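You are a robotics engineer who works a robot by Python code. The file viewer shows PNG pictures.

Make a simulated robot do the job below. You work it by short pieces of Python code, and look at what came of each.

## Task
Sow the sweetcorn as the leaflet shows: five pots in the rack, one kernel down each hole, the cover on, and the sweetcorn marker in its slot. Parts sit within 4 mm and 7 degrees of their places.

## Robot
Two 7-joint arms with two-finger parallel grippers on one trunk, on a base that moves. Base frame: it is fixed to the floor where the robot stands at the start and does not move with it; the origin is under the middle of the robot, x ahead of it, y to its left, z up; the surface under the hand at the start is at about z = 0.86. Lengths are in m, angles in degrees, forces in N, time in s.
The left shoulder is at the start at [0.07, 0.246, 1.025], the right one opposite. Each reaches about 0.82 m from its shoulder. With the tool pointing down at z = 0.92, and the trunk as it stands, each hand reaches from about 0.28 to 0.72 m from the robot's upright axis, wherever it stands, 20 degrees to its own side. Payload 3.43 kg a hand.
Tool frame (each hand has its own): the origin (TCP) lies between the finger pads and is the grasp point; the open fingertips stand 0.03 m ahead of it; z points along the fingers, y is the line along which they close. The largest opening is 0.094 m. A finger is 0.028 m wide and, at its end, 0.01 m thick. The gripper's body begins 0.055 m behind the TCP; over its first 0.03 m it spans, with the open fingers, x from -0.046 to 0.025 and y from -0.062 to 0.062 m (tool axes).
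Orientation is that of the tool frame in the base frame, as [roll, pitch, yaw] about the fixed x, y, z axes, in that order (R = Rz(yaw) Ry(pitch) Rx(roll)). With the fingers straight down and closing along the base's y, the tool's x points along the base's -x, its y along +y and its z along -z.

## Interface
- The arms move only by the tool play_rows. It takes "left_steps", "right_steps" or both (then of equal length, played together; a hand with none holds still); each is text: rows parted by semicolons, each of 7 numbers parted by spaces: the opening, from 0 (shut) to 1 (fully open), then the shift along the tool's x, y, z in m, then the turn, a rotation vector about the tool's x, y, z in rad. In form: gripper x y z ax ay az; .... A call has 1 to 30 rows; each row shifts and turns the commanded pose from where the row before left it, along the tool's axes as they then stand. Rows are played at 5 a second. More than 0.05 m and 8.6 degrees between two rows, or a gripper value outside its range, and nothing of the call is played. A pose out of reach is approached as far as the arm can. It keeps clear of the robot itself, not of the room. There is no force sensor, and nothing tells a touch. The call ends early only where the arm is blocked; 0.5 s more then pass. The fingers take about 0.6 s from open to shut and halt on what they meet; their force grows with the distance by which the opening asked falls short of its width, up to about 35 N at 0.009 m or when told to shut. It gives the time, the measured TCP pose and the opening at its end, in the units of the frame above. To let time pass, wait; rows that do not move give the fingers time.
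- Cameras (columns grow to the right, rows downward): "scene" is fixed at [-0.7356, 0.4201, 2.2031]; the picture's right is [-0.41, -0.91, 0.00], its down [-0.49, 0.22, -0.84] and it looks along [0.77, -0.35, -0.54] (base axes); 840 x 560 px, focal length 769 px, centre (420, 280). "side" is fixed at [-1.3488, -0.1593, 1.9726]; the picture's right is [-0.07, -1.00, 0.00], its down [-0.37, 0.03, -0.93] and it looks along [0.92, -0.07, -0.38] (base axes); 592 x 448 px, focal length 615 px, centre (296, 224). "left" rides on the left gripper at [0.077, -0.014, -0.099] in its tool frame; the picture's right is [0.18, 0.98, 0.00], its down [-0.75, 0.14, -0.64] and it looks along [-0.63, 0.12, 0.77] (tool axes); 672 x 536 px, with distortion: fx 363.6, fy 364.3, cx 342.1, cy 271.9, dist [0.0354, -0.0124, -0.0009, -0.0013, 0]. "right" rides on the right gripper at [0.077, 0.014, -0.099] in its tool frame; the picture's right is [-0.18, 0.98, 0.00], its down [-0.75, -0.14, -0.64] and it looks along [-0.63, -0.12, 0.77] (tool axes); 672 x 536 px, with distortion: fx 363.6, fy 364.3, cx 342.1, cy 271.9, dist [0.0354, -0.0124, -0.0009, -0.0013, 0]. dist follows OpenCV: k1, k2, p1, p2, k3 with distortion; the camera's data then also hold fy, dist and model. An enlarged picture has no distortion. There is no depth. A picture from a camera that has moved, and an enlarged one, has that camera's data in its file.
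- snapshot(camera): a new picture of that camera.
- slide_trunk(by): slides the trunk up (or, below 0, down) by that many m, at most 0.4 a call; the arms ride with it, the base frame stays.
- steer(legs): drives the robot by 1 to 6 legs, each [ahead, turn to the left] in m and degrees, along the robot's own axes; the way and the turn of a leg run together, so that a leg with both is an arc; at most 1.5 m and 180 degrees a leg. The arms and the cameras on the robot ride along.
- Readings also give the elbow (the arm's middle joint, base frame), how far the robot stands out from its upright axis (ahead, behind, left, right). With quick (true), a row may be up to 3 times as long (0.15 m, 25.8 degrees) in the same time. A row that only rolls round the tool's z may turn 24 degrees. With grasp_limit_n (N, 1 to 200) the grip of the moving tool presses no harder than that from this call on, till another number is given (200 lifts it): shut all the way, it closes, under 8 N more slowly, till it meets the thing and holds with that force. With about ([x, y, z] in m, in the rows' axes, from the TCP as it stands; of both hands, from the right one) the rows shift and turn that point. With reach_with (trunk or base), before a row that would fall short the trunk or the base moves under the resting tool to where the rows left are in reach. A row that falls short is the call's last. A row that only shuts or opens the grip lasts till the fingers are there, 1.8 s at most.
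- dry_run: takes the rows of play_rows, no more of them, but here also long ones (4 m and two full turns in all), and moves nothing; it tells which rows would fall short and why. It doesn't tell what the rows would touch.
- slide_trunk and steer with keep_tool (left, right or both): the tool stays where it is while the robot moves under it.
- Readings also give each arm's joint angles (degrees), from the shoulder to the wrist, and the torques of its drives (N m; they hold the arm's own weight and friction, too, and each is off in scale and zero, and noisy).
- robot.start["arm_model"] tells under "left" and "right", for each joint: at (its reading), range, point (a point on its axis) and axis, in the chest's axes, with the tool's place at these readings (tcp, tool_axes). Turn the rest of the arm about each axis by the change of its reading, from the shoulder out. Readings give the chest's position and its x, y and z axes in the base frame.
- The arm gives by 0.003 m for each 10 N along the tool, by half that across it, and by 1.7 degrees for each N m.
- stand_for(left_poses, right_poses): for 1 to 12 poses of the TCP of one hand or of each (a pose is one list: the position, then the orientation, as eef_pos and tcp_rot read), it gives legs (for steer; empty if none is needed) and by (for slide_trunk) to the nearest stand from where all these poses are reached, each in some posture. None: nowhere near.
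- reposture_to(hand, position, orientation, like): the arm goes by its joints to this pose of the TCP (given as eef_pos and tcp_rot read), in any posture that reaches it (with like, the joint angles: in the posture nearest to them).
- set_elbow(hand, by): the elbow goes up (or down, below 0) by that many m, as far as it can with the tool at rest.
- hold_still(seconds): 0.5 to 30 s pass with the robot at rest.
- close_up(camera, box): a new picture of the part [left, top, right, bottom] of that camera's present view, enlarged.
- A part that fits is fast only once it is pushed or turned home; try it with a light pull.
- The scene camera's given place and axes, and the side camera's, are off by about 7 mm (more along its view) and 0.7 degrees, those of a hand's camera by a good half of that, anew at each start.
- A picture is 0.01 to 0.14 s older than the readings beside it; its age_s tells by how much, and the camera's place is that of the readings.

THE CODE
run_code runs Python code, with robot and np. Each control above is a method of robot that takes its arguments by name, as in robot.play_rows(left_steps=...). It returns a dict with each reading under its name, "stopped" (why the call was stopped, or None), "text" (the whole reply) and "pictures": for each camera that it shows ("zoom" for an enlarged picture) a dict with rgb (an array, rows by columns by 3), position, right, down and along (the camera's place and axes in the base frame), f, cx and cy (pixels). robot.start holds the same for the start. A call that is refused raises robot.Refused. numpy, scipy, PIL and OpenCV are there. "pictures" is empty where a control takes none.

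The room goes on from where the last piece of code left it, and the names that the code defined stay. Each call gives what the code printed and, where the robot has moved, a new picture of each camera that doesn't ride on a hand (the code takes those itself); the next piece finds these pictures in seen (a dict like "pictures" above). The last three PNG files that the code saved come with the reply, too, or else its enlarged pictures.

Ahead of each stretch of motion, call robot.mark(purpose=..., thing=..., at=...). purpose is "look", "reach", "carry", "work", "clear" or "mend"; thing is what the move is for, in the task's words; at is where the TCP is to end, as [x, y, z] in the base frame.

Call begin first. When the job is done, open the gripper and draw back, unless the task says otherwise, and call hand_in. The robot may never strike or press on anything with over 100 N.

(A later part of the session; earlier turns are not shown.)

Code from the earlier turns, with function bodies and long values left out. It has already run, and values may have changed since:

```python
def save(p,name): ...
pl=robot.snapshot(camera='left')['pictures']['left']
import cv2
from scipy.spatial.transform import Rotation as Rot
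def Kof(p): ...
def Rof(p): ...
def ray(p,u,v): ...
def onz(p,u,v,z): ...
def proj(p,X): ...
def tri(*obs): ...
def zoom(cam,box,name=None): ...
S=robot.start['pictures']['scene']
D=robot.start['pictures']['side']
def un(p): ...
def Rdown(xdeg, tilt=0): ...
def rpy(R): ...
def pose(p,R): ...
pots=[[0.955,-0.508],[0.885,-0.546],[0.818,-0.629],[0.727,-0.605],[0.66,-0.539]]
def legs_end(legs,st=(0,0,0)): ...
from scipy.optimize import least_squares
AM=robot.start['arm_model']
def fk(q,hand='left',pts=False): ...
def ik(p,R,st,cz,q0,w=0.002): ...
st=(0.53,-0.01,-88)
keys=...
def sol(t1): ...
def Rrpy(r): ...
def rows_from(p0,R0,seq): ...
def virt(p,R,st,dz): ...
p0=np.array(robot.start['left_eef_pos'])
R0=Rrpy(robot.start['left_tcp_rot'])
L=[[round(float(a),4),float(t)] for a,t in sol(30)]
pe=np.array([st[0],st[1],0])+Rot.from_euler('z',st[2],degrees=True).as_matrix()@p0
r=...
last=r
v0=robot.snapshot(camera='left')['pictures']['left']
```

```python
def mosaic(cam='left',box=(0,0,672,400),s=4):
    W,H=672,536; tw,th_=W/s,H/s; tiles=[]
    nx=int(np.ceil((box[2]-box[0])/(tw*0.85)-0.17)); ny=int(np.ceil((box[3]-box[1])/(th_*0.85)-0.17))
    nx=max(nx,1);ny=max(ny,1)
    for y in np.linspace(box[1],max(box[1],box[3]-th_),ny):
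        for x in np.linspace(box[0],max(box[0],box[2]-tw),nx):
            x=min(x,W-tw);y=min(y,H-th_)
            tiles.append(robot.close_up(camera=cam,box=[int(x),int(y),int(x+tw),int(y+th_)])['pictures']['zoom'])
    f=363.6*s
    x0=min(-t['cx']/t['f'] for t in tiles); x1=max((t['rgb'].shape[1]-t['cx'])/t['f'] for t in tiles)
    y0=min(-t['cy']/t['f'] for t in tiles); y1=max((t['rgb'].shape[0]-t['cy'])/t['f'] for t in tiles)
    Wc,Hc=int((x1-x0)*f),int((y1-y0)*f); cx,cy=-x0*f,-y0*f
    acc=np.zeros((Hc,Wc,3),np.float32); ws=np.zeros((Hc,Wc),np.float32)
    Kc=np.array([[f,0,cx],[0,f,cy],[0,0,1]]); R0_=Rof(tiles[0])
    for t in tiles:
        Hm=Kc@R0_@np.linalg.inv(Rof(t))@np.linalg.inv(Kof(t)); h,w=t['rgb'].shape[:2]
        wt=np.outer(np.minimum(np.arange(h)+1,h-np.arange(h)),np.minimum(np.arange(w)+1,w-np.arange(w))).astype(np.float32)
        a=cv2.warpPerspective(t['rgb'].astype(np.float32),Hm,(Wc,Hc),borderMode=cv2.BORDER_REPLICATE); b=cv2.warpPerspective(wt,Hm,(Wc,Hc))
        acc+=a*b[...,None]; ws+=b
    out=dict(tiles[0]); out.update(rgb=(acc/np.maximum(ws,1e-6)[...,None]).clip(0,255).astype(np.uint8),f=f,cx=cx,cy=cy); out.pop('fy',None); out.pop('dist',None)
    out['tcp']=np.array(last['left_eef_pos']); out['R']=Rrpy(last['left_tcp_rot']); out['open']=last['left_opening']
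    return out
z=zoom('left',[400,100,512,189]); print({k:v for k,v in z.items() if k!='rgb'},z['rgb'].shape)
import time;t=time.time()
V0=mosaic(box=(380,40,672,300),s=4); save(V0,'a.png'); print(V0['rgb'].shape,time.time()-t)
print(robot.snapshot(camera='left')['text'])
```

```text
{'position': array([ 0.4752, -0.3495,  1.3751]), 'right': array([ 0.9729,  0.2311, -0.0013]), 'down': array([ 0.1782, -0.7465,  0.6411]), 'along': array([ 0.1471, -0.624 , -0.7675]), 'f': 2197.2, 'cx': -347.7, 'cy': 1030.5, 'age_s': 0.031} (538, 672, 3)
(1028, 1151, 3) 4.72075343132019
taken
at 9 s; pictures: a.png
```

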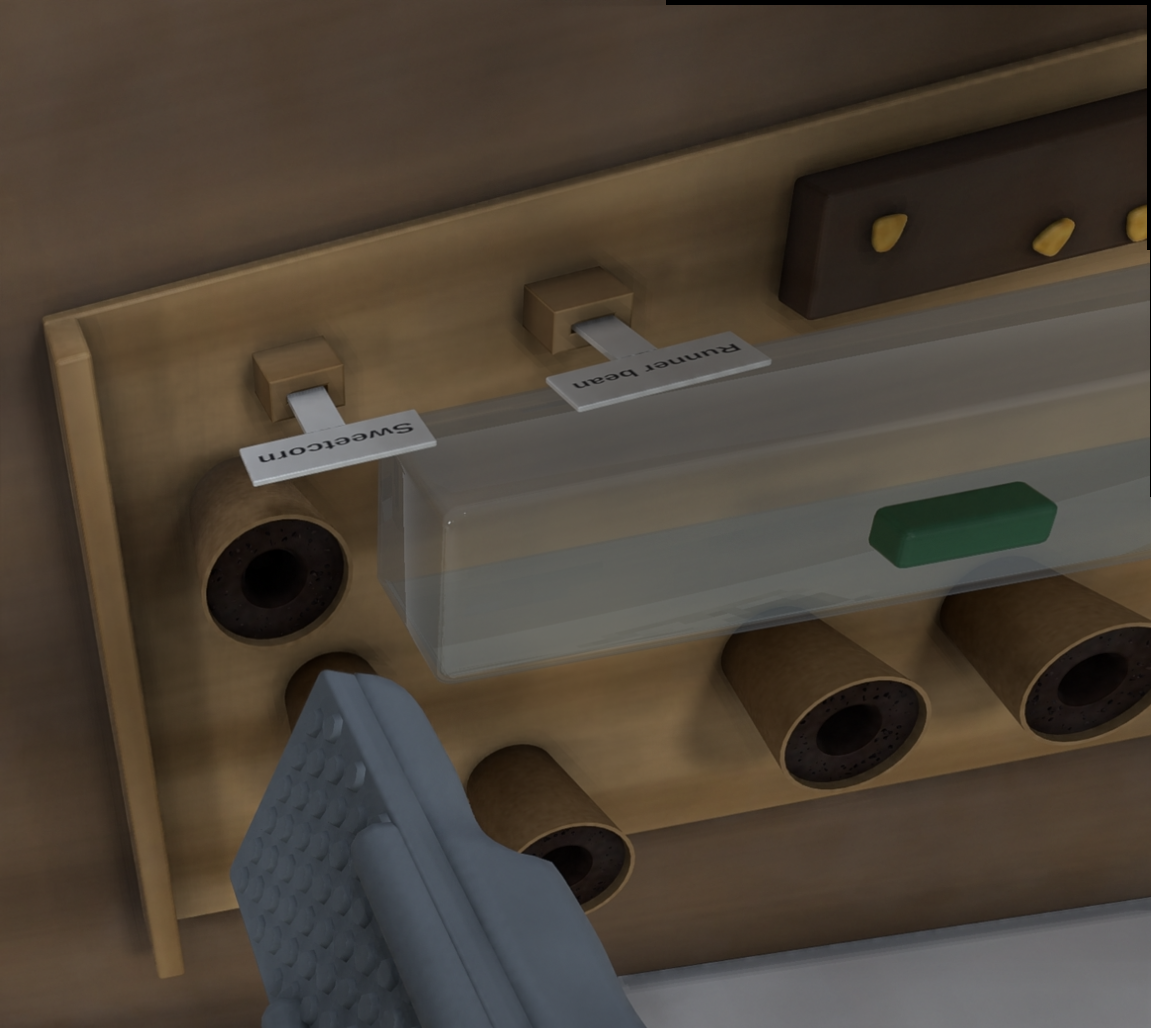

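```python
print('bracket',un(tri((S,571,196),(D,412,177))[0]),un(tri((S,361,127),(D,305,131))[0]))
def Rst(s): return Rdown(s[3],s[4])@Rot.from_rotvec([np.radians(s[5]),0,0]).as_matrix()
def W(p,a,g,t=0,b=0,v=0.045,r=0.04): return dict(s=np.array(list(p)+[a,t,b,g],float),v=v,r=r)
def plan(s0,wps,acc=0.016,wmax=8.0):
    Sx=[np.array(s0,float)]+[w['s'] for w in wps]; pts=[];vs=[]; prev=Sx[0]
    for i,w in enumerate(wps):
        a,b=Sx[i],Sx[i+1]
        if i<len(wps)-1 and w['r']>0:
            c=Sx[i+2]; l1=max(np.linalg.norm((b-a)[:3]),1e-6); l2=max(np.linalg.norm((c-b)[:3]),1e-6)
            e=b+(a-b)*min(w['r']/l1,1.0 if i==0 else 0.5); f=b+(c-b)*min(w['r']/l2,1.0 if i==len(wps)-2 else 0.5)
            for t in np.linspace(0,1,60,endpoint=False): pts.append(prev+(e-prev)*t); vs.append(w['v'])
            for t in np.linspace(0,1,60,endpoint=False): pts.append((1-t)**2*e+2*t*(1-t)*b+t*t*f); vs.append(min(0.033,w['v']*(1-t)+wps[i+1]['v']*t))
            prev=f
        else:
            for t in np.linspace(0,1,100,endpoint=False): pts.append(prev+(b-prev)*t); vs.append(w['v'])
            prev=b
    pts.append(Sx[-1]); pts=np.array(pts); d=np.diff(pts,axis=0); vs=np.array(vs)
    dl=np.linalg.norm(d[:,:3],axis=1); da=np.linalg.norm(d[:,3:6],axis=1)
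    ds=np.maximum(np.maximum(dl,da/wmax*0.045),1e-9)
    vcap=np.minimum(0.045,vs*ds/np.maximum(dl,1e-12))
    v=np.r_[0.002,np.minimum(vcap[:-1],vcap[1:]),0.002]
    for i in range(1,len(v)): v[i]=min(v[i],np.sqrt(v[i-1]**2+2*acc*ds[i-1]))
    for i in range(len(v)-2,-1,-1): v[i]=min(v[i],np.sqrt(v[i+1]**2+2*acc*ds[i]))
    T=np.r_[0,np.cumsum(2*ds/(v[:-1]+v[1:]))]; n=max(1,int(np.ceil(T[-1]-0.05)))
    tt=np.linspace(0,T[-1],n+1)[1:]
    return np.array([np.interp(tt,T,pts[:,k]) for k in range(7)]).T
GM=0.094
def torows(states,start=None):
    p,R=start if start is not None else (CMD['p'],CMD['R'])
    return rows_from(p,R,[(min(1,max(0,s[6]/GM)),s[:3],Rst(s)) for s in states])
LOG=[]
def play(states,dry=False,**kw):
    global last
    states=np.array(states)
    if dry: 
        print(len(states),'rows:',robot.dry_run(left_steps=torows(states[:30]))['text']); return
    for i in range(0,len(states),30):
        ch=states[i:i+30]
        last=robot.play_rows(left_steps=torows(ch),**kw)
        CMD.update(p=ch[-1][:3].copy(),R=Rst(ch[-1]),s=ch[-1].copy())
        ep=np.array(last['left_eef_pos'])-CMD['p']; er=np.degrees(Rot.from_matrix(Rrpy(last['left_tcp_rot'])@CMD['R'].T).as_rotvec())
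        LOG.append((ch[-1].copy(),last))
        extra=[l for l in last['text'].split('\n') if not l.startswith(('time_s','left_','right_','trunk','robot x','stands','chest'))]
        print('t',last['time_s'],'n',len(ch),'pos',last['left_eef_pos'],'err mm',(ep*1000).round(1),'deg',er.round(2),'open',last['left_opening'],'stopped',last['stopped'],extra)
        print('   q',last['left_joint angles'],'tau',last['left_joint torques'],'elbow',last['left_elbow'])
        if last['stopped'] or extra: raise RuntimeError('stopped')
def go(*wps,dry=False,acc=0.016,**kw): play(plan(CMD['s'],wps,acc=acc),dry=dry,**kw)
CMD=dict(p=np.array(last['left_eef_pos']),R=Rrpy(last['left_tcp_rot']),s=np.array(list(last['left_eef_pos'])+[92.8,0,0,0.094]))
wp=[W([0.56,-0.485,1.12],150,0.094,r=0.06),W([0.67,-0.565,1.075],206,0.094)]
print(plan(CMD['s'],wp))
go(*wp,dry=True)
```

```text
bracket [0.4502 1.0371 1.2603] [1.2424 1.0162 1.2697]
[[  0.4946  -0.4289   1.2712  94.5374   0.       0.       0.094 ]
 [  0.4998  -0.4334   1.259   99.0042   0.       0.       0.094 ]
 [  0.5082  -0.4406   1.2396 106.1282   0.       0.       0.094 ]
 [  0.5175  -0.4486   1.2181 113.9957   0.       0.       0.094 ]
 [  0.5268  -0.4565   1.1967 121.8632   0.       0.       0.094 ]
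 [  0.5361  -0.4645   1.1752 129.7306   0.       0.       0.094 ]
 [  0.5459  -0.4727   1.1551 137.5981   0.       0.       0.094 ]
 [  0.5571  -0.4817   1.1384 145.4656   0.       0.       0.094 ]
 [  0.5695  -0.4914   1.1247 153.3331   0.       0.       0.094 ]
 [  0.5831  -0.5016   1.1136 161.2005   0.       0.       0.094 ]
 [  0.5976  -0.5123   1.105  169.068    0.       0.       0.094 ]
 [  0.6129  -0.5235   1.0984 176.9355   0.       0.       0.094 ]
 [  0.6284  -0.5347   1.092  184.8029   0.       0.       0.094 ]
 [  0.6438  -0.546    1.0857 192.6704   0.       0.       0.094 ]
 [  0.6578  -0.5561   1.08   199.7985   0.       0.       0.094 ]
 [  0.6666  -0.5625   1.0764 204.2717   0.       0.       0.094 ]
 [  0.67    -0.565    1.075  206.       0.       0.       0.094 ]]
17 rows: every row is in reach
at 9 s; pictures: scene, side
```

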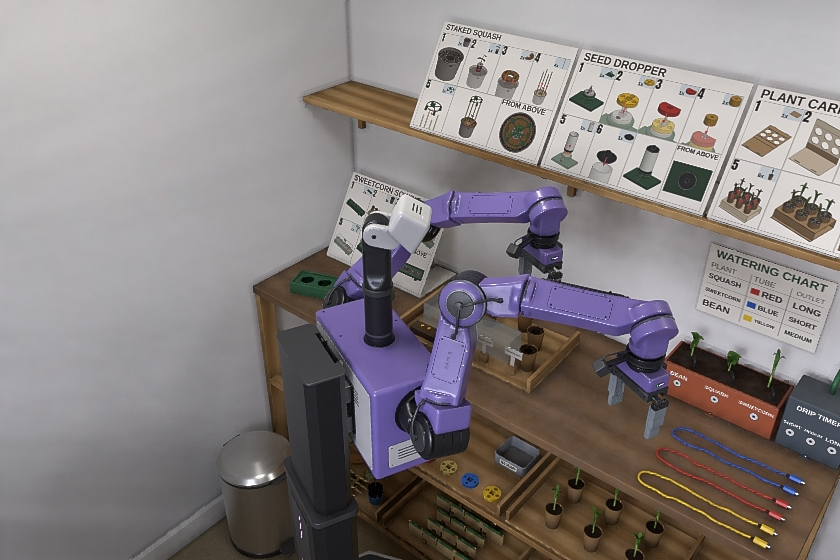

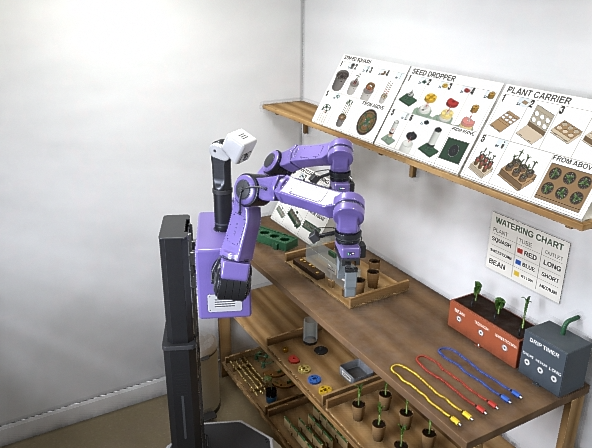

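```python
robot.mark(purpose='reach',thing='first pot',at=[0.727,-0.605,0.93])
go(*wp)
v1=robot.snapshot(camera='left')['pictures']['left']; save(v1,'a.png')
V1=mosaic(box=(0,0,672,380),s=4); save(V1,'b.png'); print(V1['rgb'].shape)
```

```text
t 13.2 n 17 pos [0.6707, -0.5631, 1.0751] err mm [0.7 1.9 0.1] deg [ 0.22 -0.    0.  ] open 0.0939 stopped None ["left joints allow a turn about the tool's z of: [110.0, -230.0]"]
   q [121.6, 22.7, 65.9, 74.7, 86.8, 107.2, -55.6] tau [15.83, 0.47, 6.86, -2.83, 0.1, -0.02, -0.13] elbow [0.8799, -0.2991, 1.2614]
Traceback (most recent call last):
  File "code14", line 3, in <module>
    go(*wp)
    ~~^^^^^
  File "code13", line 48, in go
    def go(*wps,dry=False,acc=0.016,**kw): play(plan(CMD['s'],wps,acc=acc),dry=dry,**kw)
                                           ~~~~^^^^^^^^^^^^^^^^^^^^^^^^^^^^^^^^^^^^^^^^^
  File "code13", line 47, in play
    if last['stopped'] or extra: raise RuntimeError('stopped')
                                 ^^^^^^^^^^^^^^^^^^^^^^^^^^^^^
RuntimeError: stopped
at 13 s; pictures: scene, side
```

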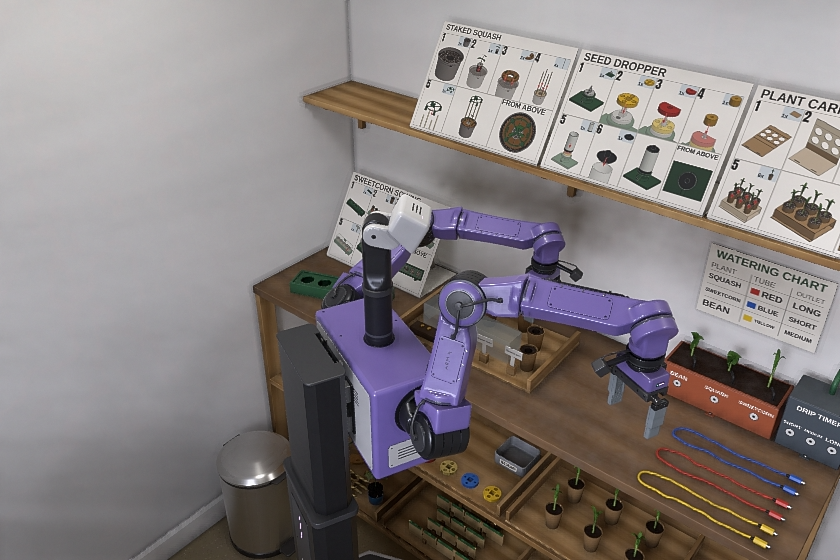

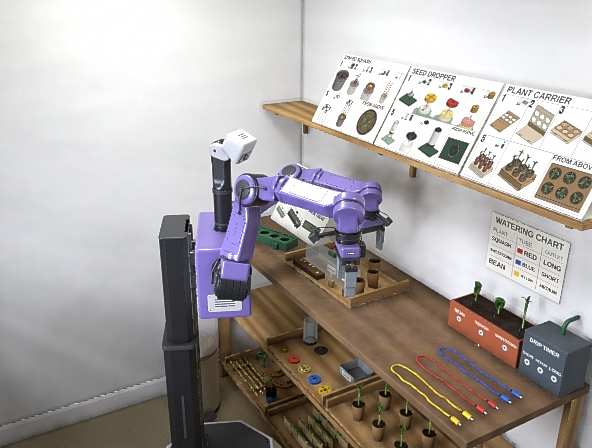

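```python
def play(states,dry=False,**kw):
    global last
    states=np.array(states)
    if dry: 
        print(len(states),'rows:',robot.dry_run(left_steps=torows(states[:30]))['text']); return
    for i in range(0,len(states),30):
        ch=states[i:i+30]
        last=robot.play_rows(left_steps=torows(ch),**kw)
        CMD.update(p=ch[-1][:3].copy(),R=Rst(ch[-1]),s=ch[-1].copy())
        ep=np.array(last['left_eef_pos'])-CMD['p']; er=np.degrees(Rot.from_matrix(Rrpy(last['left_tcp_rot'])@CMD['R'].T).as_rotvec())
        LOG.append((ch[-1].copy(),last))
        extra=[l for l in last['text'].split('\n') if not l.startswith(('time_s','left_','right_','trunk','robot x','stands','chest','left joints allow'))]
        print('t',last['time_s'],'n',len(ch),'pos',last['left_eef_pos'],'err mm',(ep*1000).round(1),'deg',er.round(2),'open',last['left_opening'],'stopped',last['stopped'],extra)
        print('   q',last['left_joint angles'],'tau',last['left_joint torques'],'elbow',last['left_elbow'],'chest',last['chest position'])
        if last['stopped'] or np.linalg.norm(ep)>0.012: raise RuntimeError('stopped')
v1=robot.snapshot(camera='left')['pictures']['left']; save(v1,'a.png')
V1=mosaic(box=(0,0,672,380),s=4); save(V1,'b.png'); print(V1['rgb'].shape)
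print(last['text']); print(V1['position'],V1['tcp']+V1['R']@[0.077,-0.014,-0.099])
```

```text
(1505, 2645, 3)
time_s: 13.2
left_eef_pos: [0.6707, -0.5631, 1.0751]
left_tcp_rot: [179.8, 0.1, -154.0]
left_opening: 0.0939
left_joint angles: [121.6, 22.7, 65.9, 74.7, 86.8, 107.2, -55.6]
left_joint torques: [15.83, 0.47, 6.86, -2.83, 0.1, -0.02, -0.13]
left_elbow: [0.8799, -0.2991, 1.2614]
right_eef_pos: [0.0943, -0.3949, 1.2378]
right_tcp_rot: [-180.0, 0.0, 92.8]
right_opening: 0.0938
right_joint angles: [169.7, -11.4, -48.5, 92.7, 49.8, -107.9, -13.5]
right_joint torques: [10.3, -4.42, -3.05, -8.48, -0.03, 0.02, 0.02]
right_elbow: [0.3276, -0.1539, 1.4059]
left joints allow a turn about the tool's z of: [110.0, -230.0]
trunk travel left (down, up): [-0.705, 0.135]
robot x, y, heading: [0.5305, -0.0077, -87.0]
stands out: [0.634, 0.272, 0.412, 0.517]
chest position: [0.5313, -0.0032, 1.1248]
chest axes: [[0.0483, -0.9988, -0.0001], [0.9988, 0.0483, 0.0], [0.0, -0.0001, 1.0]]
[ 0.6082 -0.6093  1.1748] [ 0.6076 -0.6098  1.1739]
at 13 s; pictures: a.png
```

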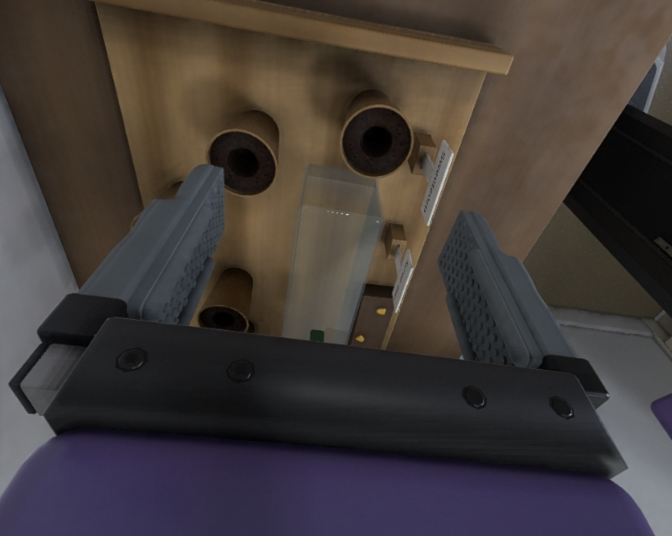

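```python
def crop(p,box,name=None,s=1,gain=1.0,gamma=1.0):
    x0,y0,x1,y1=[int(v) for v in box]; x0=max(x0,0);y0=max(y0,0)
    im=p['rgb'][y0:y1,x0:x1]
    if s!=1: im=cv2.resize(im,None,fx=s,fy=s,interpolation=cv2.INTER_CUBIC if s>1 else cv2.INTER_AREA)
    im=(255*np.clip(gain*(im/255.)**gamma,0,1)).astype(np.uint8)
    q=dict(p); q.update(rgb=im,f=p['f']*s,cx=(p['cx']-x0+0.5)*s-0.5,cy=(p['cy']-y0+0.5)*s-0.5)
    if name: save(q,name)
    return q
c1=crop(V1,(760,280,1860,1000),'a.png',gamma=0.7)
c2=crop(V1,(760,800,1860,1450),'b.png',gamma=0.7)
c0=crop(V0,(0,0,1151,1028),'c.png',gamma=0.7)
```

```text
at 13 s; pictures: a.png, b.png, c.png
```

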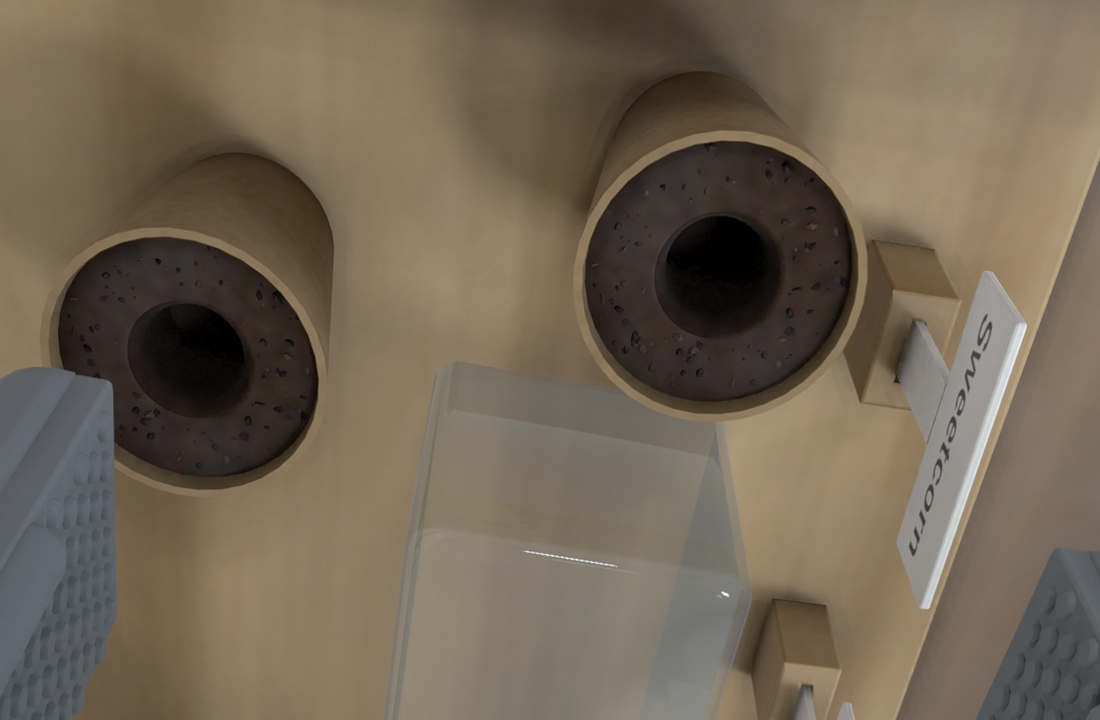

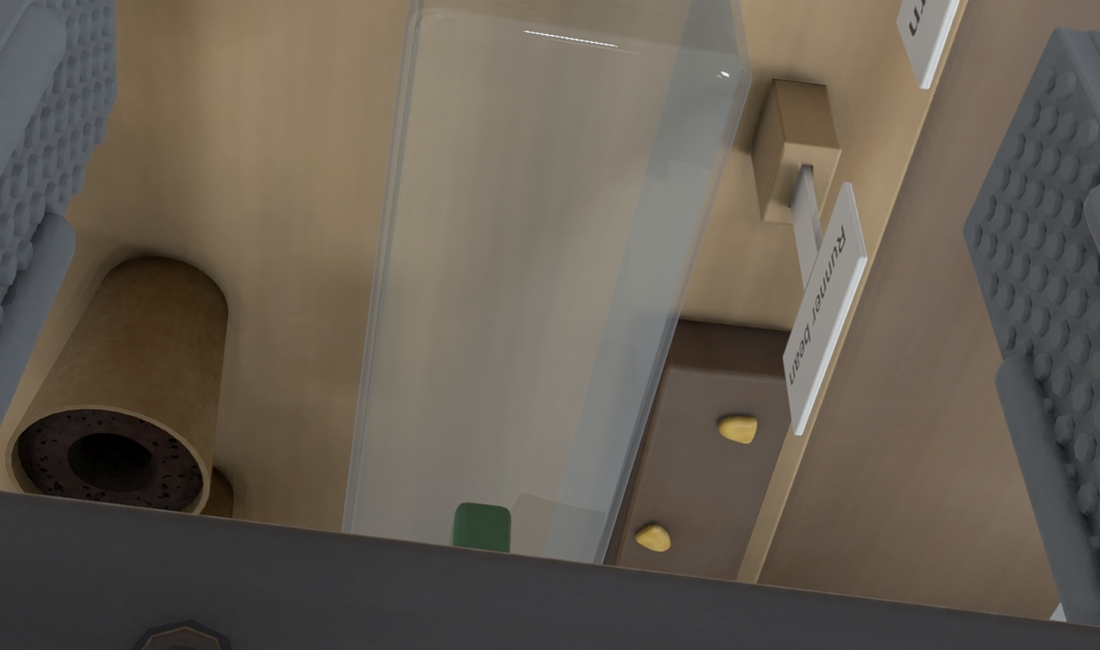

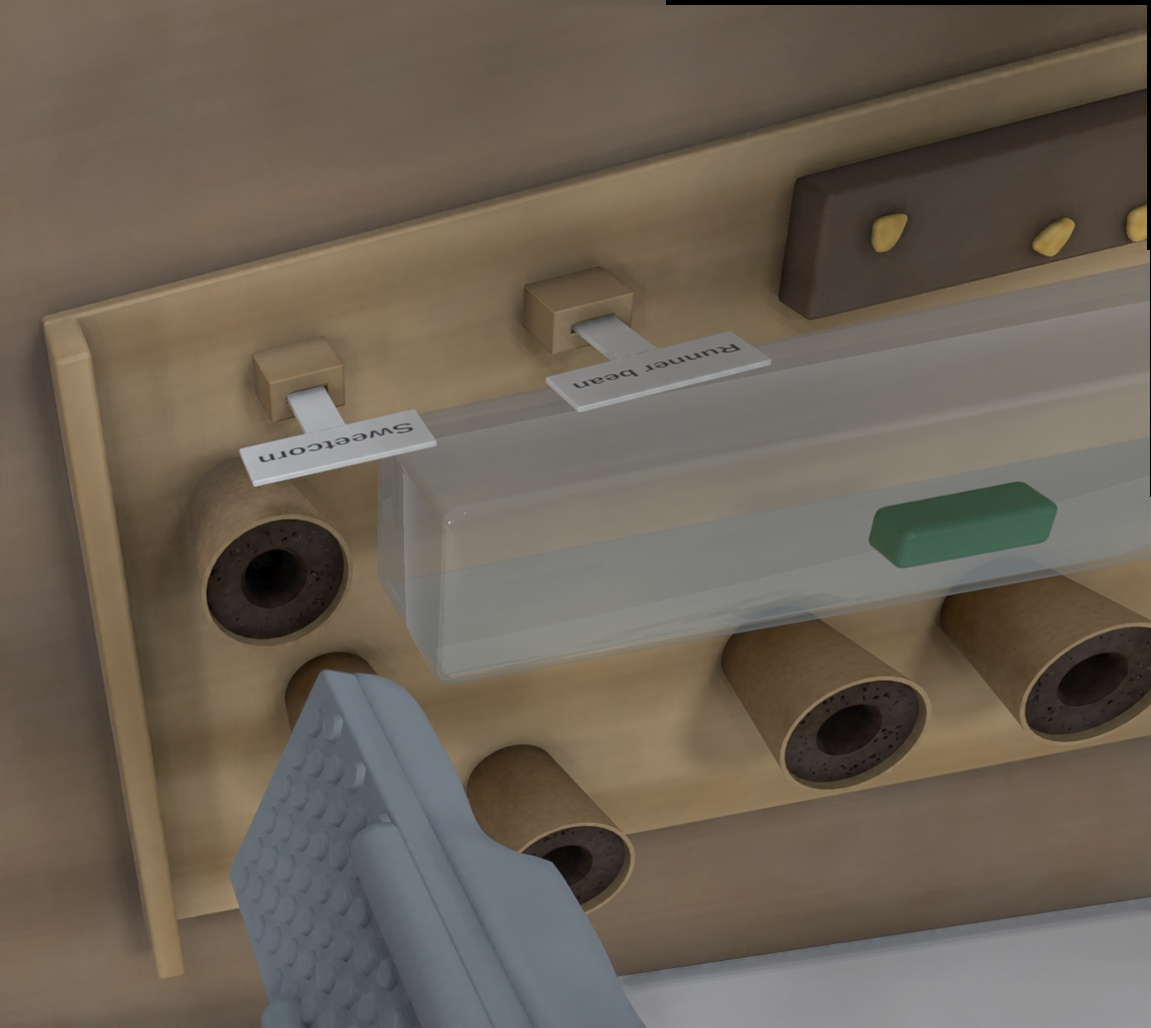

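```python
f1=crop(V1,(400,600,1100,1400),'a.png',gamma=0.7)
f2=crop(V1,(1650,780,2350,1505),'b.png',gamma=0.7)
f3=crop(V1,(1500,50,2200,450),'c.png',gamma=0.7)
for n,a,b in [('mS',(c0,435,441),(c1,1023,325)),('mn',(c0,254,484),(c1,925,607)),('rR',(c0,769,360),(c2,863,258)),('rn',(c0,579,408),(c2,799,433)),('k5',(c0,888,232),(c2,738,429)),('k4',(c0,1053,236),(c2,653,537)),('p5',(c0,276,579),(c1,721,276)),('hs',(c0,343,363),(c1,960,300)),('hsb',(c0,325,337),(c1,934,249)),('hr',(c0,632,292),(c2,840,150)),('hrb',(c0,601,267),(c2,827,85))]:
    print(n,*tri(a,b))
for p in [pl,v0,v1]:
    print(Rof(p))
print(Rof(V1)@V1['R'],Rof(pl)@R0,Rof(V0)@V0['R'],sep='\n')
print(R0.T@(pl['position']-p0),V1['R'].T@(V1['position']-V1['tcp']))
```

```text
mS [ 0.6617 -0.4827  0.946 ] [0.023934774202840597, 0.023934774202840743]
mn [ 0.6529 -0.493   0.9745] [0.02357911657777605, 0.02357911657777585]
rR [ 0.7509 -0.4339  0.9376] [0.020056254519434186, 0.02005625451943399]
rn [ 0.7285 -0.4541  0.9733] [0.01859030881511678, 0.018590308815116547]
k5 [ 0.8176 -0.3983  0.8919] [0.00010966363738986988, 0.00010966363738984165]
k4 [ 0.8694 -0.3875  0.8906] [6.896064506315396e-05, 6.896064506314903e-05]
p5 [ 0.6659 -0.5356  0.9301] [0.00077419221939939, 0.0007741922193994175]
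hs [ 0.6611 -0.4775  0.8904] [0.010067820216566522, 0.01006782021656634]
hsb [ 0.6612 -0.478   0.8643] [0.010757188514979284, 0.010757188514979088]
hr [ 0.7426 -0.434   0.8876] [0.008977417519249443, 0.008977417519249112]
hrb [ 0.7422 -0.4343  0.8609] [0.009973389872252107, 0.009973389872252105]
[[-0.185   0.9827  0.0012]
 [ 0.753   0.1409  0.6428]
 [ 0.6314  0.1198 -0.7661]]
[[ 0.9729  0.2311 -0.0013]
 [ 0.1782 -0.7465  0.6411]
 [ 0.1471 -0.624  -0.7675]]
[[-0.5959  0.8031  0.0048]
 [ 0.6173  0.4542  0.6424]
 [ 0.5137  0.3857 -0.7664]]
[[ 0.1835  0.9831 -0.0017]
 [-0.7551  0.1399 -0.6406]
 [-0.6295  0.1188  0.7679]]
[[ 0.185   0.9827 -0.0012]
 [-0.753   0.1409 -0.6428]
 [-0.6314  0.1198  0.7661]]
[[ 0.1833  0.983  -0.0007]
 [-0.7554  0.1404 -0.64  ]
 [-0.6291  0.1178  0.7684]]
[ 0.076  -0.0137 -0.0998] [ 0.0763 -0.0138 -0.0999]
at 13 s; pictures: a.png, b.png, c.png
```

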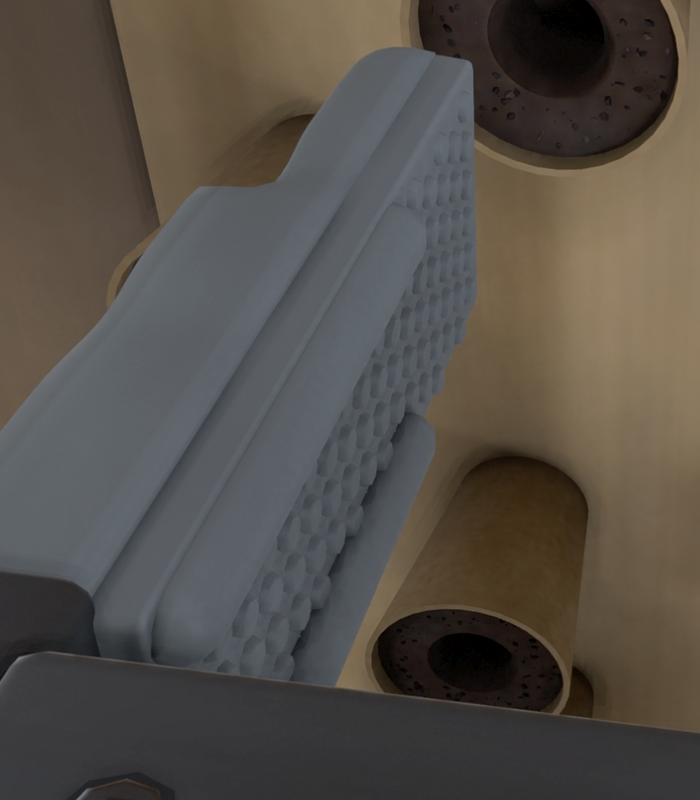

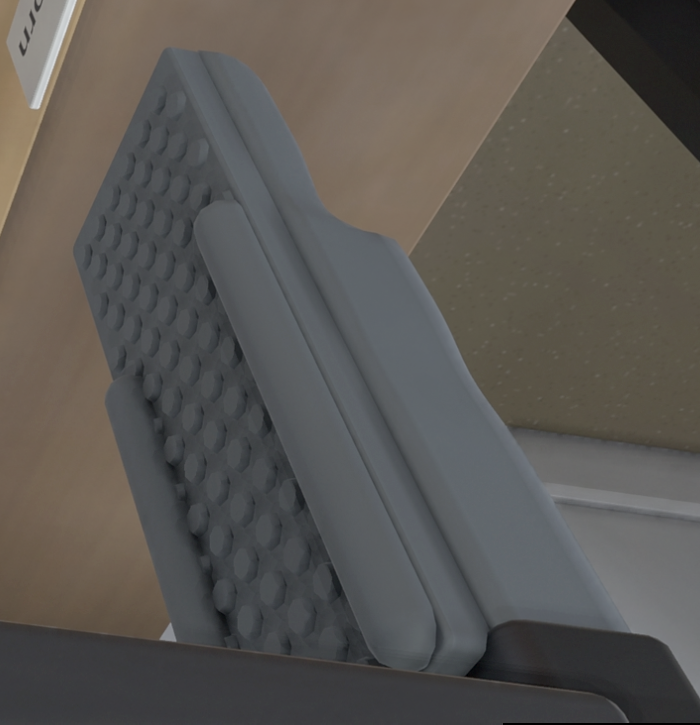

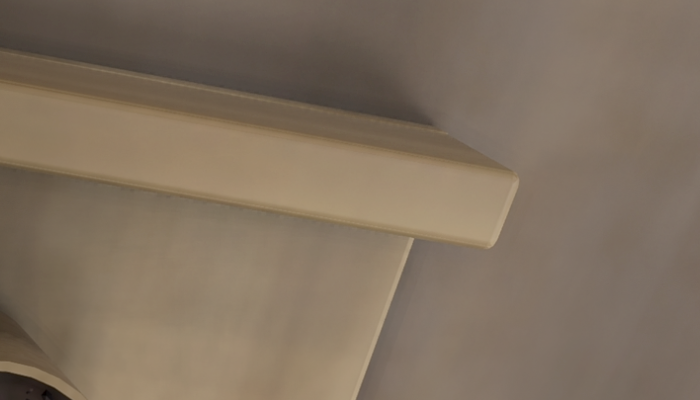

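```python
OBS={'mL':[(0,c0,435,441),(1,c1,925,607)],'mR':[(0,c0,254,484),(1,c1,1023,325)],'rL':[(0,c0,769,360),(1,c2,799,433)],'rR':[(0,c0,579,408),(1,c2,863,258)],
 'k5':[(0,c0,888,232),(1,c2,738,429)],'k4':[(0,c0,1053,236),(1,c2,653,537)],'p5':[(0,c0,276,579),(1,c1,721,276)],
 'hs':[(0,c0,270,383),(1,c1,960,300)],'hsb':[(0,c0,253,355),(1,c1,934,249)],'hr':[(0,c0,551,312),(1,c2,840,150)],'hrb':[(0,c0,524,286),(1,c2,827,85)],
 'to':[(0,c0,56,361),(1,f3,518,177)],'ti':[(0,c0,89,356),(1,f3,492,248)]}
for n,o in OBS.items(): print(n,*tri(*[x[1:] for x in o]))
CT=np.array([0.0765,-0.0138,-0.0993]); CR=np.array([[0.1837,0.983,0],[-0.7545,0.141,-0.641],[-0.630,0.1178,0.7676]]); u_,_,vt=np.linalg.svd(CR); CR=u_@vt
def intool(p): q=dict(p); q.update(position=CT,right=CR[0],down=CR[1],along=CR[2]); return q
for n,p,uv,y in [('L near',f1,(473,62),-0.047),('L far',f1,(477,303),-0.047),('R near',f2,(165,48),0.047),('R far',f2,(74,254),0.047)]:
    o,d=ray(intool(p),*uv); print(n,o+d*(y-o[1])/d[1],o+d*(0.03-o[2])/d[2])
```

```text
mL [ 0.6845 -0.4739  0.9519] [0.001125457334570567, 0.0011254573345705796]
mR [ 0.6379 -0.4988  0.9513] [0.0013477231388199016, 0.0013477231388197288]
rL [ 0.7668 -0.4303  0.9503] [0.0005460006197290284, 0.0005460006197289386]
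rR [ 0.7205 -0.4551  0.952 ] [0.0008721429577023392, 0.0008721429577020935]
k5 [ 0.8176 -0.3983  0.8919] [0.00010966363738986988, 0.00010966363738984165]
k4 [ 0.8694 -0.3875  0.8906] [6.896064506315396e-05, 6.896064506314903e-05]
p5 [ 0.6659 -0.5356  0.9301] [0.00077419221939939, 0.0007741922193994175]
hs [ 0.6497 -0.4849  0.8959] [0.0010395128022554938, 0.0010395128022557757]
hsb [ 0.6497 -0.485   0.8689] [0.0008215162696389158, 0.00082151626963908]
hr [ 0.7279 -0.4434  0.8959] [0.0013152810976354986, 0.0013152810976356387]
hrb [ 0.7279 -0.4431  0.8691] [0.0005312054584122965, 0.0005312054584121486]
to [ 0.5778 -0.4919  0.9031] [0.0014123676440141223, 0.0014123676440140913]
ti [ 0.5871 -0.4874  0.9049] [0.001393827371059931, 0.0013938273710599127]
L near [ 0.0105 -0.047   0.0321] [ 0.0116 -0.0465  0.03  ]
L far [-0.0169 -0.047   0.0316] [-0.0157 -0.0466  0.03  ]
R near [0.0112 0.047  0.0296] [0.011  0.0472 0.03  ]
R far [-0.0154  0.047   0.0291] [-0.016   0.0474  0.03  ]
at 13 s; pictures: none, as the robot has not moved
```

```python
def corr(p,c,e=None):
    # c: mount correction in camera axes (t, rotvec); e: pose error of this view (world t, rotvec about tcp)
    R=Rof(p); q=dict(p); pos=np.array(p['position'])+R.T@c[:3]; R2=(R.T@Rot.from_rotvec(c[3:6]).as_matrix()).T
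    u_,_,vt=np.linalg.svd(R2); R2=u_@vt
    if e is not None:
        E=Rot.from_rotvec(e[3:6]).as_matrix(); pos=pos+e[:3]; R2=R2@E.T
    q.update(position=pos,right=R2[0],down=R2[1],along=R2[2]); return q
FING=[(f1,(473,62),1,-1),(f1,(477,303),-1,-1),(f2,(165,48),1,1),(f2,(74,254),-1,1)]
VSIG={0:(0.0008,0.0015),1:(0.0004,0.001)}
def ba(verbose=True):
    names=list(OBS); vids=sorted({o[0] for n in names for o in OBS[n]})
    X0=np.array([tri(*[x[1:] for x in OBS[n]])[0] for n in names]).ravel(); nv=len(vids)
    def f(x,show=False):
        c=x[:6]; fw=x[6:9]; E={v:x[9+6*i:15+6*i] for i,v in enumerate(vids)}; X=x[9+6*nv:].reshape(-1,3); r=[]
        for n,P in zip(names,X):
            for v,p,a,b in OBS[n]:
                e=(proj(corr(p,c,E[v]),P)[0]-[a,b])*1454/p['f']; r+=list(e/1.5)
                if show and np.abs(e).max()>2.5: print('  res',n,v,e)
        for p,uv,sx,sy in FING:
            e=proj(corr(intool(p),c),[sx*fw[0],sy*fw[1],fw[2]])[0]-uv; r+=list(e/3)
            if show: print('  fing',e)
        r+=list(c[:3]/0.004)+list(c[3:]/0.007)+list((fw-[0.0138,0.047,0.03])/[0.001,0.0005,0.0005])
        for v in vids:
            s=VSIG.get(v,(0.0004,0.001)); r+=list(E[v][:3]/s[0])+list(E[v][3:]/s[1])
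        return np.array(r)
    s=least_squares(f,np.r_[np.zeros(6),0.0138,0.047,0.03,np.zeros(6*nv),X0],x_scale=0.001,loss='soft_l1',f_scale=2)
    x=s.x; sd=np.sqrt(np.diag(np.linalg.inv(s.jac.T@s.jac)))
    E={v:x[9+6*i:15+6*i] for i,v in enumerate(vids)}; P=dict(zip(names,x[9+6*nv:].reshape(-1,3)))
    if verbose:
        f(x,True); print('cost',s.cost,'c',x[:3]*1000,np.degrees(x[3:6]),'sd',sd[:3]*1000,np.degrees(sd[3:6]),'fw',x[6:9])
        for v in vids: print('view',v,E[v][:3]*1000,np.degrees(E[v][3:]))
        for i,n in enumerate(names): print(n,P[n],(sd[9+6*nv+3*i:12+6*nv+3*i]*1000).round(1))
    return x[:6],E,P
CC,EE,PP=ba()
```

```text
fing [-0.4247  0.9187]
  fing [ 0.0633 -0.4372]
  fing [ 1.4128 -0.4787]
  fing [-1.8083 -0.1219]
cost 4.776542356929392 c [ 0.1677 -1.9926 -1.8292] [-0.1037  0.0065 -0.2268] sd [0.5526 0.6818 1.2935] [0.2167 0.1812 0.1452] fw [0.0136 0.047  0.03  ]
view 0 [ 0.2497 -0.0383  0.2132] [-0.0075 -0.0145 -0.0121]
view 1 [-0.0619  0.0096 -0.053 ] [-0.0023 -0.0005  0.0108]
mL [ 0.6847 -0.4728  0.9486] [0.7 0.8 2. ]
mR [ 0.6376 -0.4983  0.9481] [0.6 0.7 2. ]
rL [ 0.7676 -0.4284  0.9472] [1.  0.9 2.1]
rR [ 0.721  -0.4536  0.9488] [0.8 0.8 2. ]
k5 [ 0.8188 -0.3961  0.8883] [1.4 1.2 2.9]
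k4 [ 0.871  -0.3852  0.8871] [1.8 1.3 3.1]
p5 [ 0.666  -0.5355  0.926 ] [0.7 0.7 2.4]
hs [ 0.6495 -0.4843  0.8921] [0.7 0.8 2.6]
hsb [ 0.6493 -0.4845  0.8648] [0.7 0.8 2.9]
hr [ 0.7286 -0.442   0.8922] [1.  1.  2.7]
hrb [ 0.7284 -0.4418  0.8649] [1. 1. 3.]
to [ 0.5768 -0.4917  0.8998] [0.8 0.8 2.3]
ti [ 0.5862 -0.4872  0.9016] [0.7 0.8 2.3]
at 13 s; pictures: none, as the robot has not moved
```

```python
from scipy.ndimage import map_coordinates, gaussian_filter, gaussian_filter1d
def ortho(p,c,z,size,res=0.0002,ang=0,gamma=0.7,gain=1.0):
    # top view; picture right = heading ang, picture up = ang+90
    a=np.radians(ang); ex=np.array([np.cos(a),np.sin(a),0]); ey=np.array([np.sin(a),-np.cos(a),0])
    w,h=int(size[0]/res),int(size[1]/res); o=np.array([c[0],c[1],z])-ex*w/2*res-ey*h/2*res
    Hm=Kof(p)@Rof(p)@np.c_[ex*res,ey*res,o-p['position']]
    im=cv2.warpPerspective(p['rgb'],Hm,(w,h),flags=cv2.INTER_LINEAR|cv2.WARP_INVERSE_MAP)
    im=(255*np.clip(gain*(im/255.)**gamma,0,1)).astype(np.uint8)
    return dict(rgb=im,o=o,ex=ex,ey=ey,res=res)
def o2w(O,u,v): return O['o']+O['ex']*u*O['res']+O['ey']*v*O['res']
def w2o(O,X):
    X=np.atleast_2d(np.array(X,float))[:,:2]-O['o'][:2]; return np.c_[X@O['ex'][:2],X@O['ey'][:2]]/O['res']
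def draw(im,uv,col=(0,255,0),closed=True):
    cv2.polylines(im,[np.round(np.array(uv)*16).astype(np.int32)],closed,col,1,cv2.LINE_AA,4)
def circ(c,r,z,n=90): t=np.linspace(0,2*np.pi,n,endpoint=False); return np.c_[c[0]+r*np.cos(t),c[1]+r*np.sin(t),np.full(n,z)]
def gray(p):
    if 'g' not in p or p['g'].shape!=p['rgb'].shape[:2]: p['g']=gaussian_filter(np.log(p['rgb'].astype(np.float32).mean(2)+4),0.8)
    return p['g']
def edges(p,P,Nn,span,pol,minstr=0.02):
    # P: points, Nn: unit directions in 3D; returns offsets of strongest edge, and strength
    s=np.linspace(-span,span,81); X=P[:,None,:]+s[None,:,None]*Nn[:,None,:]
    uv=proj(p,X.reshape(-1,3)); g=map_coordinates(gray(p),[uv[:,1],uv[:,0]],order=1,cval=np.nan).reshape(len(P),-1)
    d=gaussian_filter1d(g,max(1,0.00015/(s[1]-s[0])),axis=1,order=1,mode='nearest')/(s[1]-s[0])*0.001
    d=np.abs(d) if pol==0 else d*pol
    d=np.nan_to_num(d,nan=-1); k=d[:,2:-2].argmax(1)+2; i=np.arange(len(P))
    a,b,c=d[i,k-1],d[i,k],d[i,k+1]; off=np.clip(0.5*(a-c)/np.minimum(a-2*b+c,-1e-9),-1,1)
    return s[k]+off*(s[1]-s[0]),b
def fitcirc(p,c,r,z,pol=0,spans=(0.002,0.001,0.0006),fixr=False,minstr=0.15,arc=None):
    c=np.array(c[:2],float)
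    for sp in spans:
        P=circ(c,r,z,180); Nn=(P-[c[0],c[1],z])/r; off,stg=edges(p,P,Nn,sp,pol); ok=stg>minstr
        if arc is not None: ok&=(Nn[:,:2]@[np.cos(np.radians(arc[0])),np.sin(np.radians(arc[0]))])>np.cos(np.radians(arc[1]))
        Q=(P+Nn*off[:,None])[ok,:2]
        s=least_squares(lambda x:(np.linalg.norm(Q-x[:2],axis=1)-(r if fixr else x[2]))*1000,[c[0],c[1],r],loss='cauchy',f_scale=0.12,x_scale=0.001)
        c=s.x[:2]; r=r if fixr else s.x[2]
    return c,r,int((np.abs(s.fun)<0.2).sum())
A1=corr(V1,CC,EE[1]); A0=corr(V0,CC,EE[0])
O=ortho(A1,[0.71,-0.55],0.926,(0.2,0.2),ang=24.5+180)
g4=onz(corr(c1,CC,EE[1]),185,361,0.926); print(g4)
for c in (g4,PP['p5']):
    c,r,n=fitcirc(A1,c,0.0245,0.926); print(c,r,n); draw(O['rgb'],w2o(O,circ(c,r,0)))
save(O,'a.png')
for uv in [(276,579),(856,732),(1098,682),(565,870)]:
    g=onz(corr(c0,CC,EE[0]),*uv,0.926); print(g,fitcirc(A0,g,0.0245,0.926))
```

```text
[ 0.7349 -0.6025  0.926 ]
[ 0.7358 -0.6023] 0.024536142713163157 91
[ 0.6673 -0.5347] 0.023743210600037895 172
[ 0.6667 -0.5355  0.926 ] (array([ 0.6658, -0.5354]), np.float64(0.022876693380610134), 119)
[ 0.8967 -0.5423  0.926 ] (array([ 0.8973, -0.5439]), np.float64(0.023460303955365587), 178)
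[ 0.9659 -0.504   0.926 ] (array([ 0.9668, -0.5043]), np.float64(0.024291480991295314), 87)
[ 0.8286 -0.6245  0.926 ] (array([ 0.8292, -0.6264]), np.float64(0.024405740689365293), 63)
at 13 s; pictures: a.png
```

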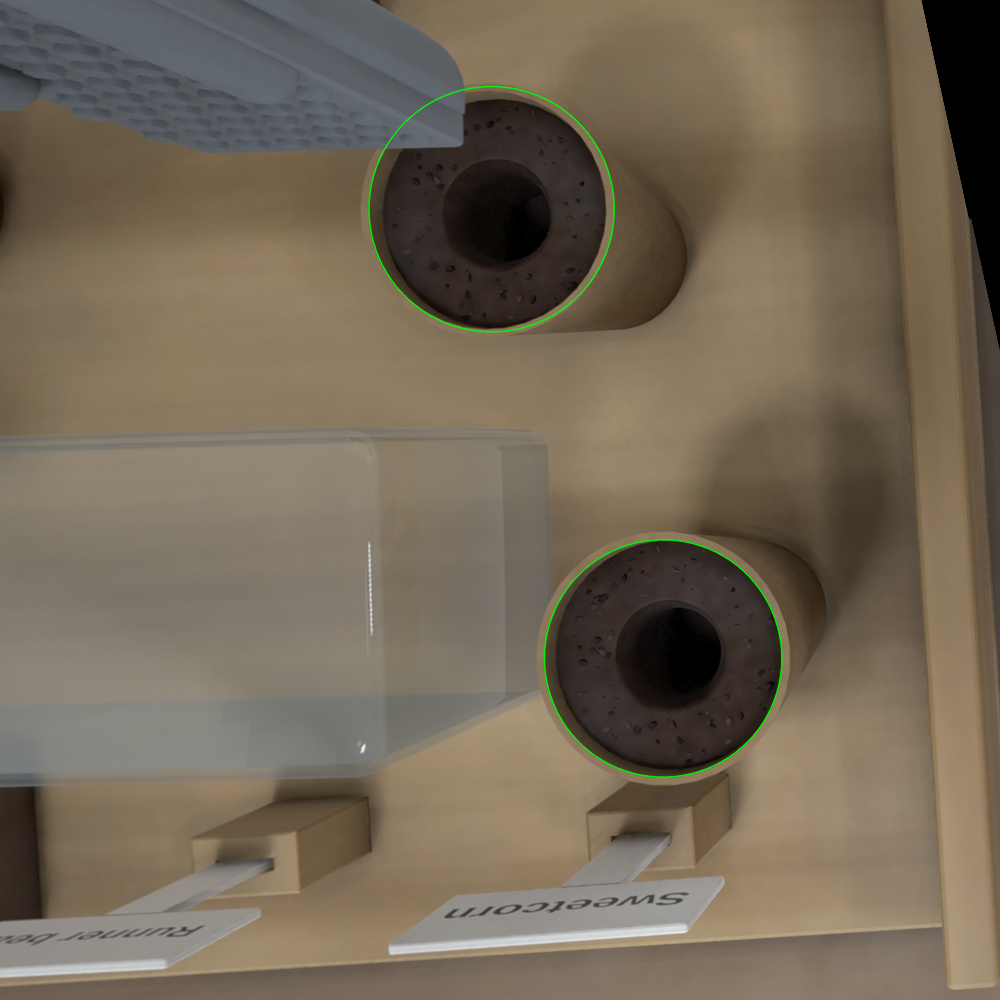

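```python
def fitrim(p,c,z,ri=0.0237,ro=0.0252,rng=0.004,sc=1.0):
    O=ortho(p,c,z,(0.075,0.075),res=0.0001,gamma=1); g=gaussian_filter(np.log(O['rgb'].astype(np.float32).mean(2)+4),1.5)
    t=np.linspace(0,2*np.pi,120,endpoint=False); d=np.c_[np.cos(t),np.sin(t)]
    def val(cs,r):
        uv=cs[:,None,:]+d[None]*r/0.0001; return map_coordinates(g,[uv[...,1],uv[...,0]],order=1)
    def score(cs,s):
        a=val(cs,ri*s+0.00025)-val(cs,ri*s-0.00025); b=np.abs(val(cs,ro*s+0.00025)-val(cs,ro*s-0.00025))
        return np.tanh(a/0.15).mean(1)+np.tanh(b/0.08).mean(1)
    best=w2o(O,c)[0]
    for R_,stp,ds in ((rng/0.0001,3,(0.97,0.985,1,1.015,1.03)),(4,0.5,(0.99,0.995,1,1.005,1.01))):
        gx=np.arange(-R_,R_+0.01,stp); cs=best+np.array(np.meshgrid(gx,gx)).reshape(2,-1).T
        res=[(score(cs,sc*s),sc*s) for s in ds]; k=int(np.argmax([r[0].max() for r in res])); best=cs[res[k][0].argmax()]; sc=res[k][1]; sm=res[k][0].max()
    return o2w(O,*best),round(sc,3),round(float(sm),2)
for c in (g4,PP['p5']): print(fitrim(A1,c,0.926))
print('p2 v1',fitrim(A1,onz(corr(c2,CC,EE[1]),108,470,0.926),0.926))
for c in [[0.6667,-0.5355],[0.8967,-0.5423],[0.9659,-0.504],[0.8286,-0.6245]]: print(fitrim(A0,c,0.926))
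cc1=corr(c1,CC,EE[1]); cc0=corr(c0,CC,EE[0])
print('cover bottom corners',onz(cc1,445,364,0.865),onz(cc1,723,418,0.865),onz(cc0,380,583,0.865))
print('cover top',tri((cc1,410,530),(cc0,438,679)),tri((cc1,752,585),(cc0,447,508)))
it=corr(intool(f2),CC)
for uv in [(232,55),(320,205),(395,240),(470,375),(630,630),(205,205),(195,225),(365,650)]:
    o,d=ray(it,*uv); print(uv,o+d*(0.0136-o[0])/d[0],o+d*(0.008-o[0])/d[0])
```

```text
(array([ 0.7365, -0.6017,  0.926 ]), 1.005, 1.56)
(array([ 0.6673, -0.5348,  0.926 ]), 1.005, 1.93)
p2 v1 (array([ 0.8982, -0.5417,  0.926 ]), 1.0, 1.3)
(array([ 0.6675, -0.5372,  0.926 ]), 1.0, 1.59)
(array([ 0.8973, -0.5439,  0.926 ]), 0.995, 1.67)
(array([ 0.9673, -0.505 ,  0.926 ]), 0.995, 1.29)
(array([ 0.8303, -0.6259,  0.926 ]), 0.99, 1.16)
cover bottom corners [ 0.7325 -0.5537  0.865 ] [ 0.7053 -0.4956  0.865 ] [ 0.7321 -0.5533  0.865 ]
cover top (array([ 0.7344, -0.554 ,  0.9346]), [0.0007726164304301436, 0.0007726164304302146]) (array([ 0.7051, -0.4954,  0.9363]), [0.0002222924171432036, 0.00022229241714327513])
(232, 55) [0.0136 0.0544 0.0309] [0.008  0.0602 0.042 ]
(320, 205) [0.0136 0.055  0.0052] [0.008  0.0609 0.0142]
(395, 240) [0.0136 0.0608 0.0015] [0.008  0.0672 0.0102]
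(470, 375) [ 0.0136  0.0603 -0.0158] [ 0.008   0.0666 -0.0087]
(630, 630) [ 0.0136  0.0609 -0.0402] [ 0.008   0.0674 -0.0351]
(205, 205) [0.0136 0.0433 0.0022] [0.008  0.0482 0.0109]
(195, 225) [ 0.0136  0.0414 -0.0011] [0.008  0.0462 0.0073]
(365, 650) [ 0.0136  0.0405 -0.0446] [ 0.008   0.0451 -0.0399]
at 13 s; pictures: none, as the robot has not moved
```

```python
def addobs(name,vid,A,X): uv=proj(A,X)[0]; OBS.setdefault(name,[]); OBS[name]=[o for o in OBS[name] if o[0]!=vid]+[(vid,VW[vid],uv[0],uv[1])]
VW={0:V0,1:V1}
addobs('p5',1,A1,[0.6673,-0.5348,0.926]);addobs('p5',0,A0,[0.6675,-0.5372,0.926])
addobs('p2',1,A1,[0.8982,-0.5417,0.926]);addobs('p2',0,A0,[0.8973,-0.5439,0.926])
CC,EE,PP=ba(False); print(PP['p5'],PP['p2'])
A1=corr(V1,CC,EE[1]); A0=corr(V0,CC,EE[0])
p4=fitrim(A1,[0.7355,-0.602],0.929)[0]; print(p4)
CMD['p']=np.array(last['left_eef_pos']); CMD['R']=Rrpy(last['left_tcp_rot']); CMD['s'][:3]=CMD['p']
go(W([p4[0],p4[1],1.02],226,0.064,r=0.03),W([p4[0],p4[1],0.98],226,0.062))
v=robot.snapshot(camera='left')['pictures']['left']; save(v,'a.png')
V2=mosaic(box=(100,0,560,350),s=3); VW[2]=V2; crop(V2,(0,0,1400,1100),'b.png',gamma=0.7)
A2=corr(V2,CC); print(fitrim(A2,p4,0.929))
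```

```text
[ 0.6664 -0.5359  0.9298] [ 0.8946 -0.5425  0.9295]
[ 0.7351 -0.6018  0.929 ]
t 14.8 n 6 pos [0.7333, -0.6028, 0.9805] err mm [-1.8 -1.   0.5] deg [ 0.14 -0.14  0.3 ] open 0.062 stopped None []
   q [111.2, 26.5, 62.8, 70.1, 84.2, 97.4, -39.1] tau [17.04, -0.22, 7.21, -2.1, 0.08, 0.02, -0.1] elbow [0.8961, -0.3141, 1.2113] chest [0.5314, -0.0033, 1.1248]
(array([ 0.7366, -0.5999,  0.929 ]), 0.995, 1.78)
at 15 s; pictures: scene, side, a.png, b.png
```

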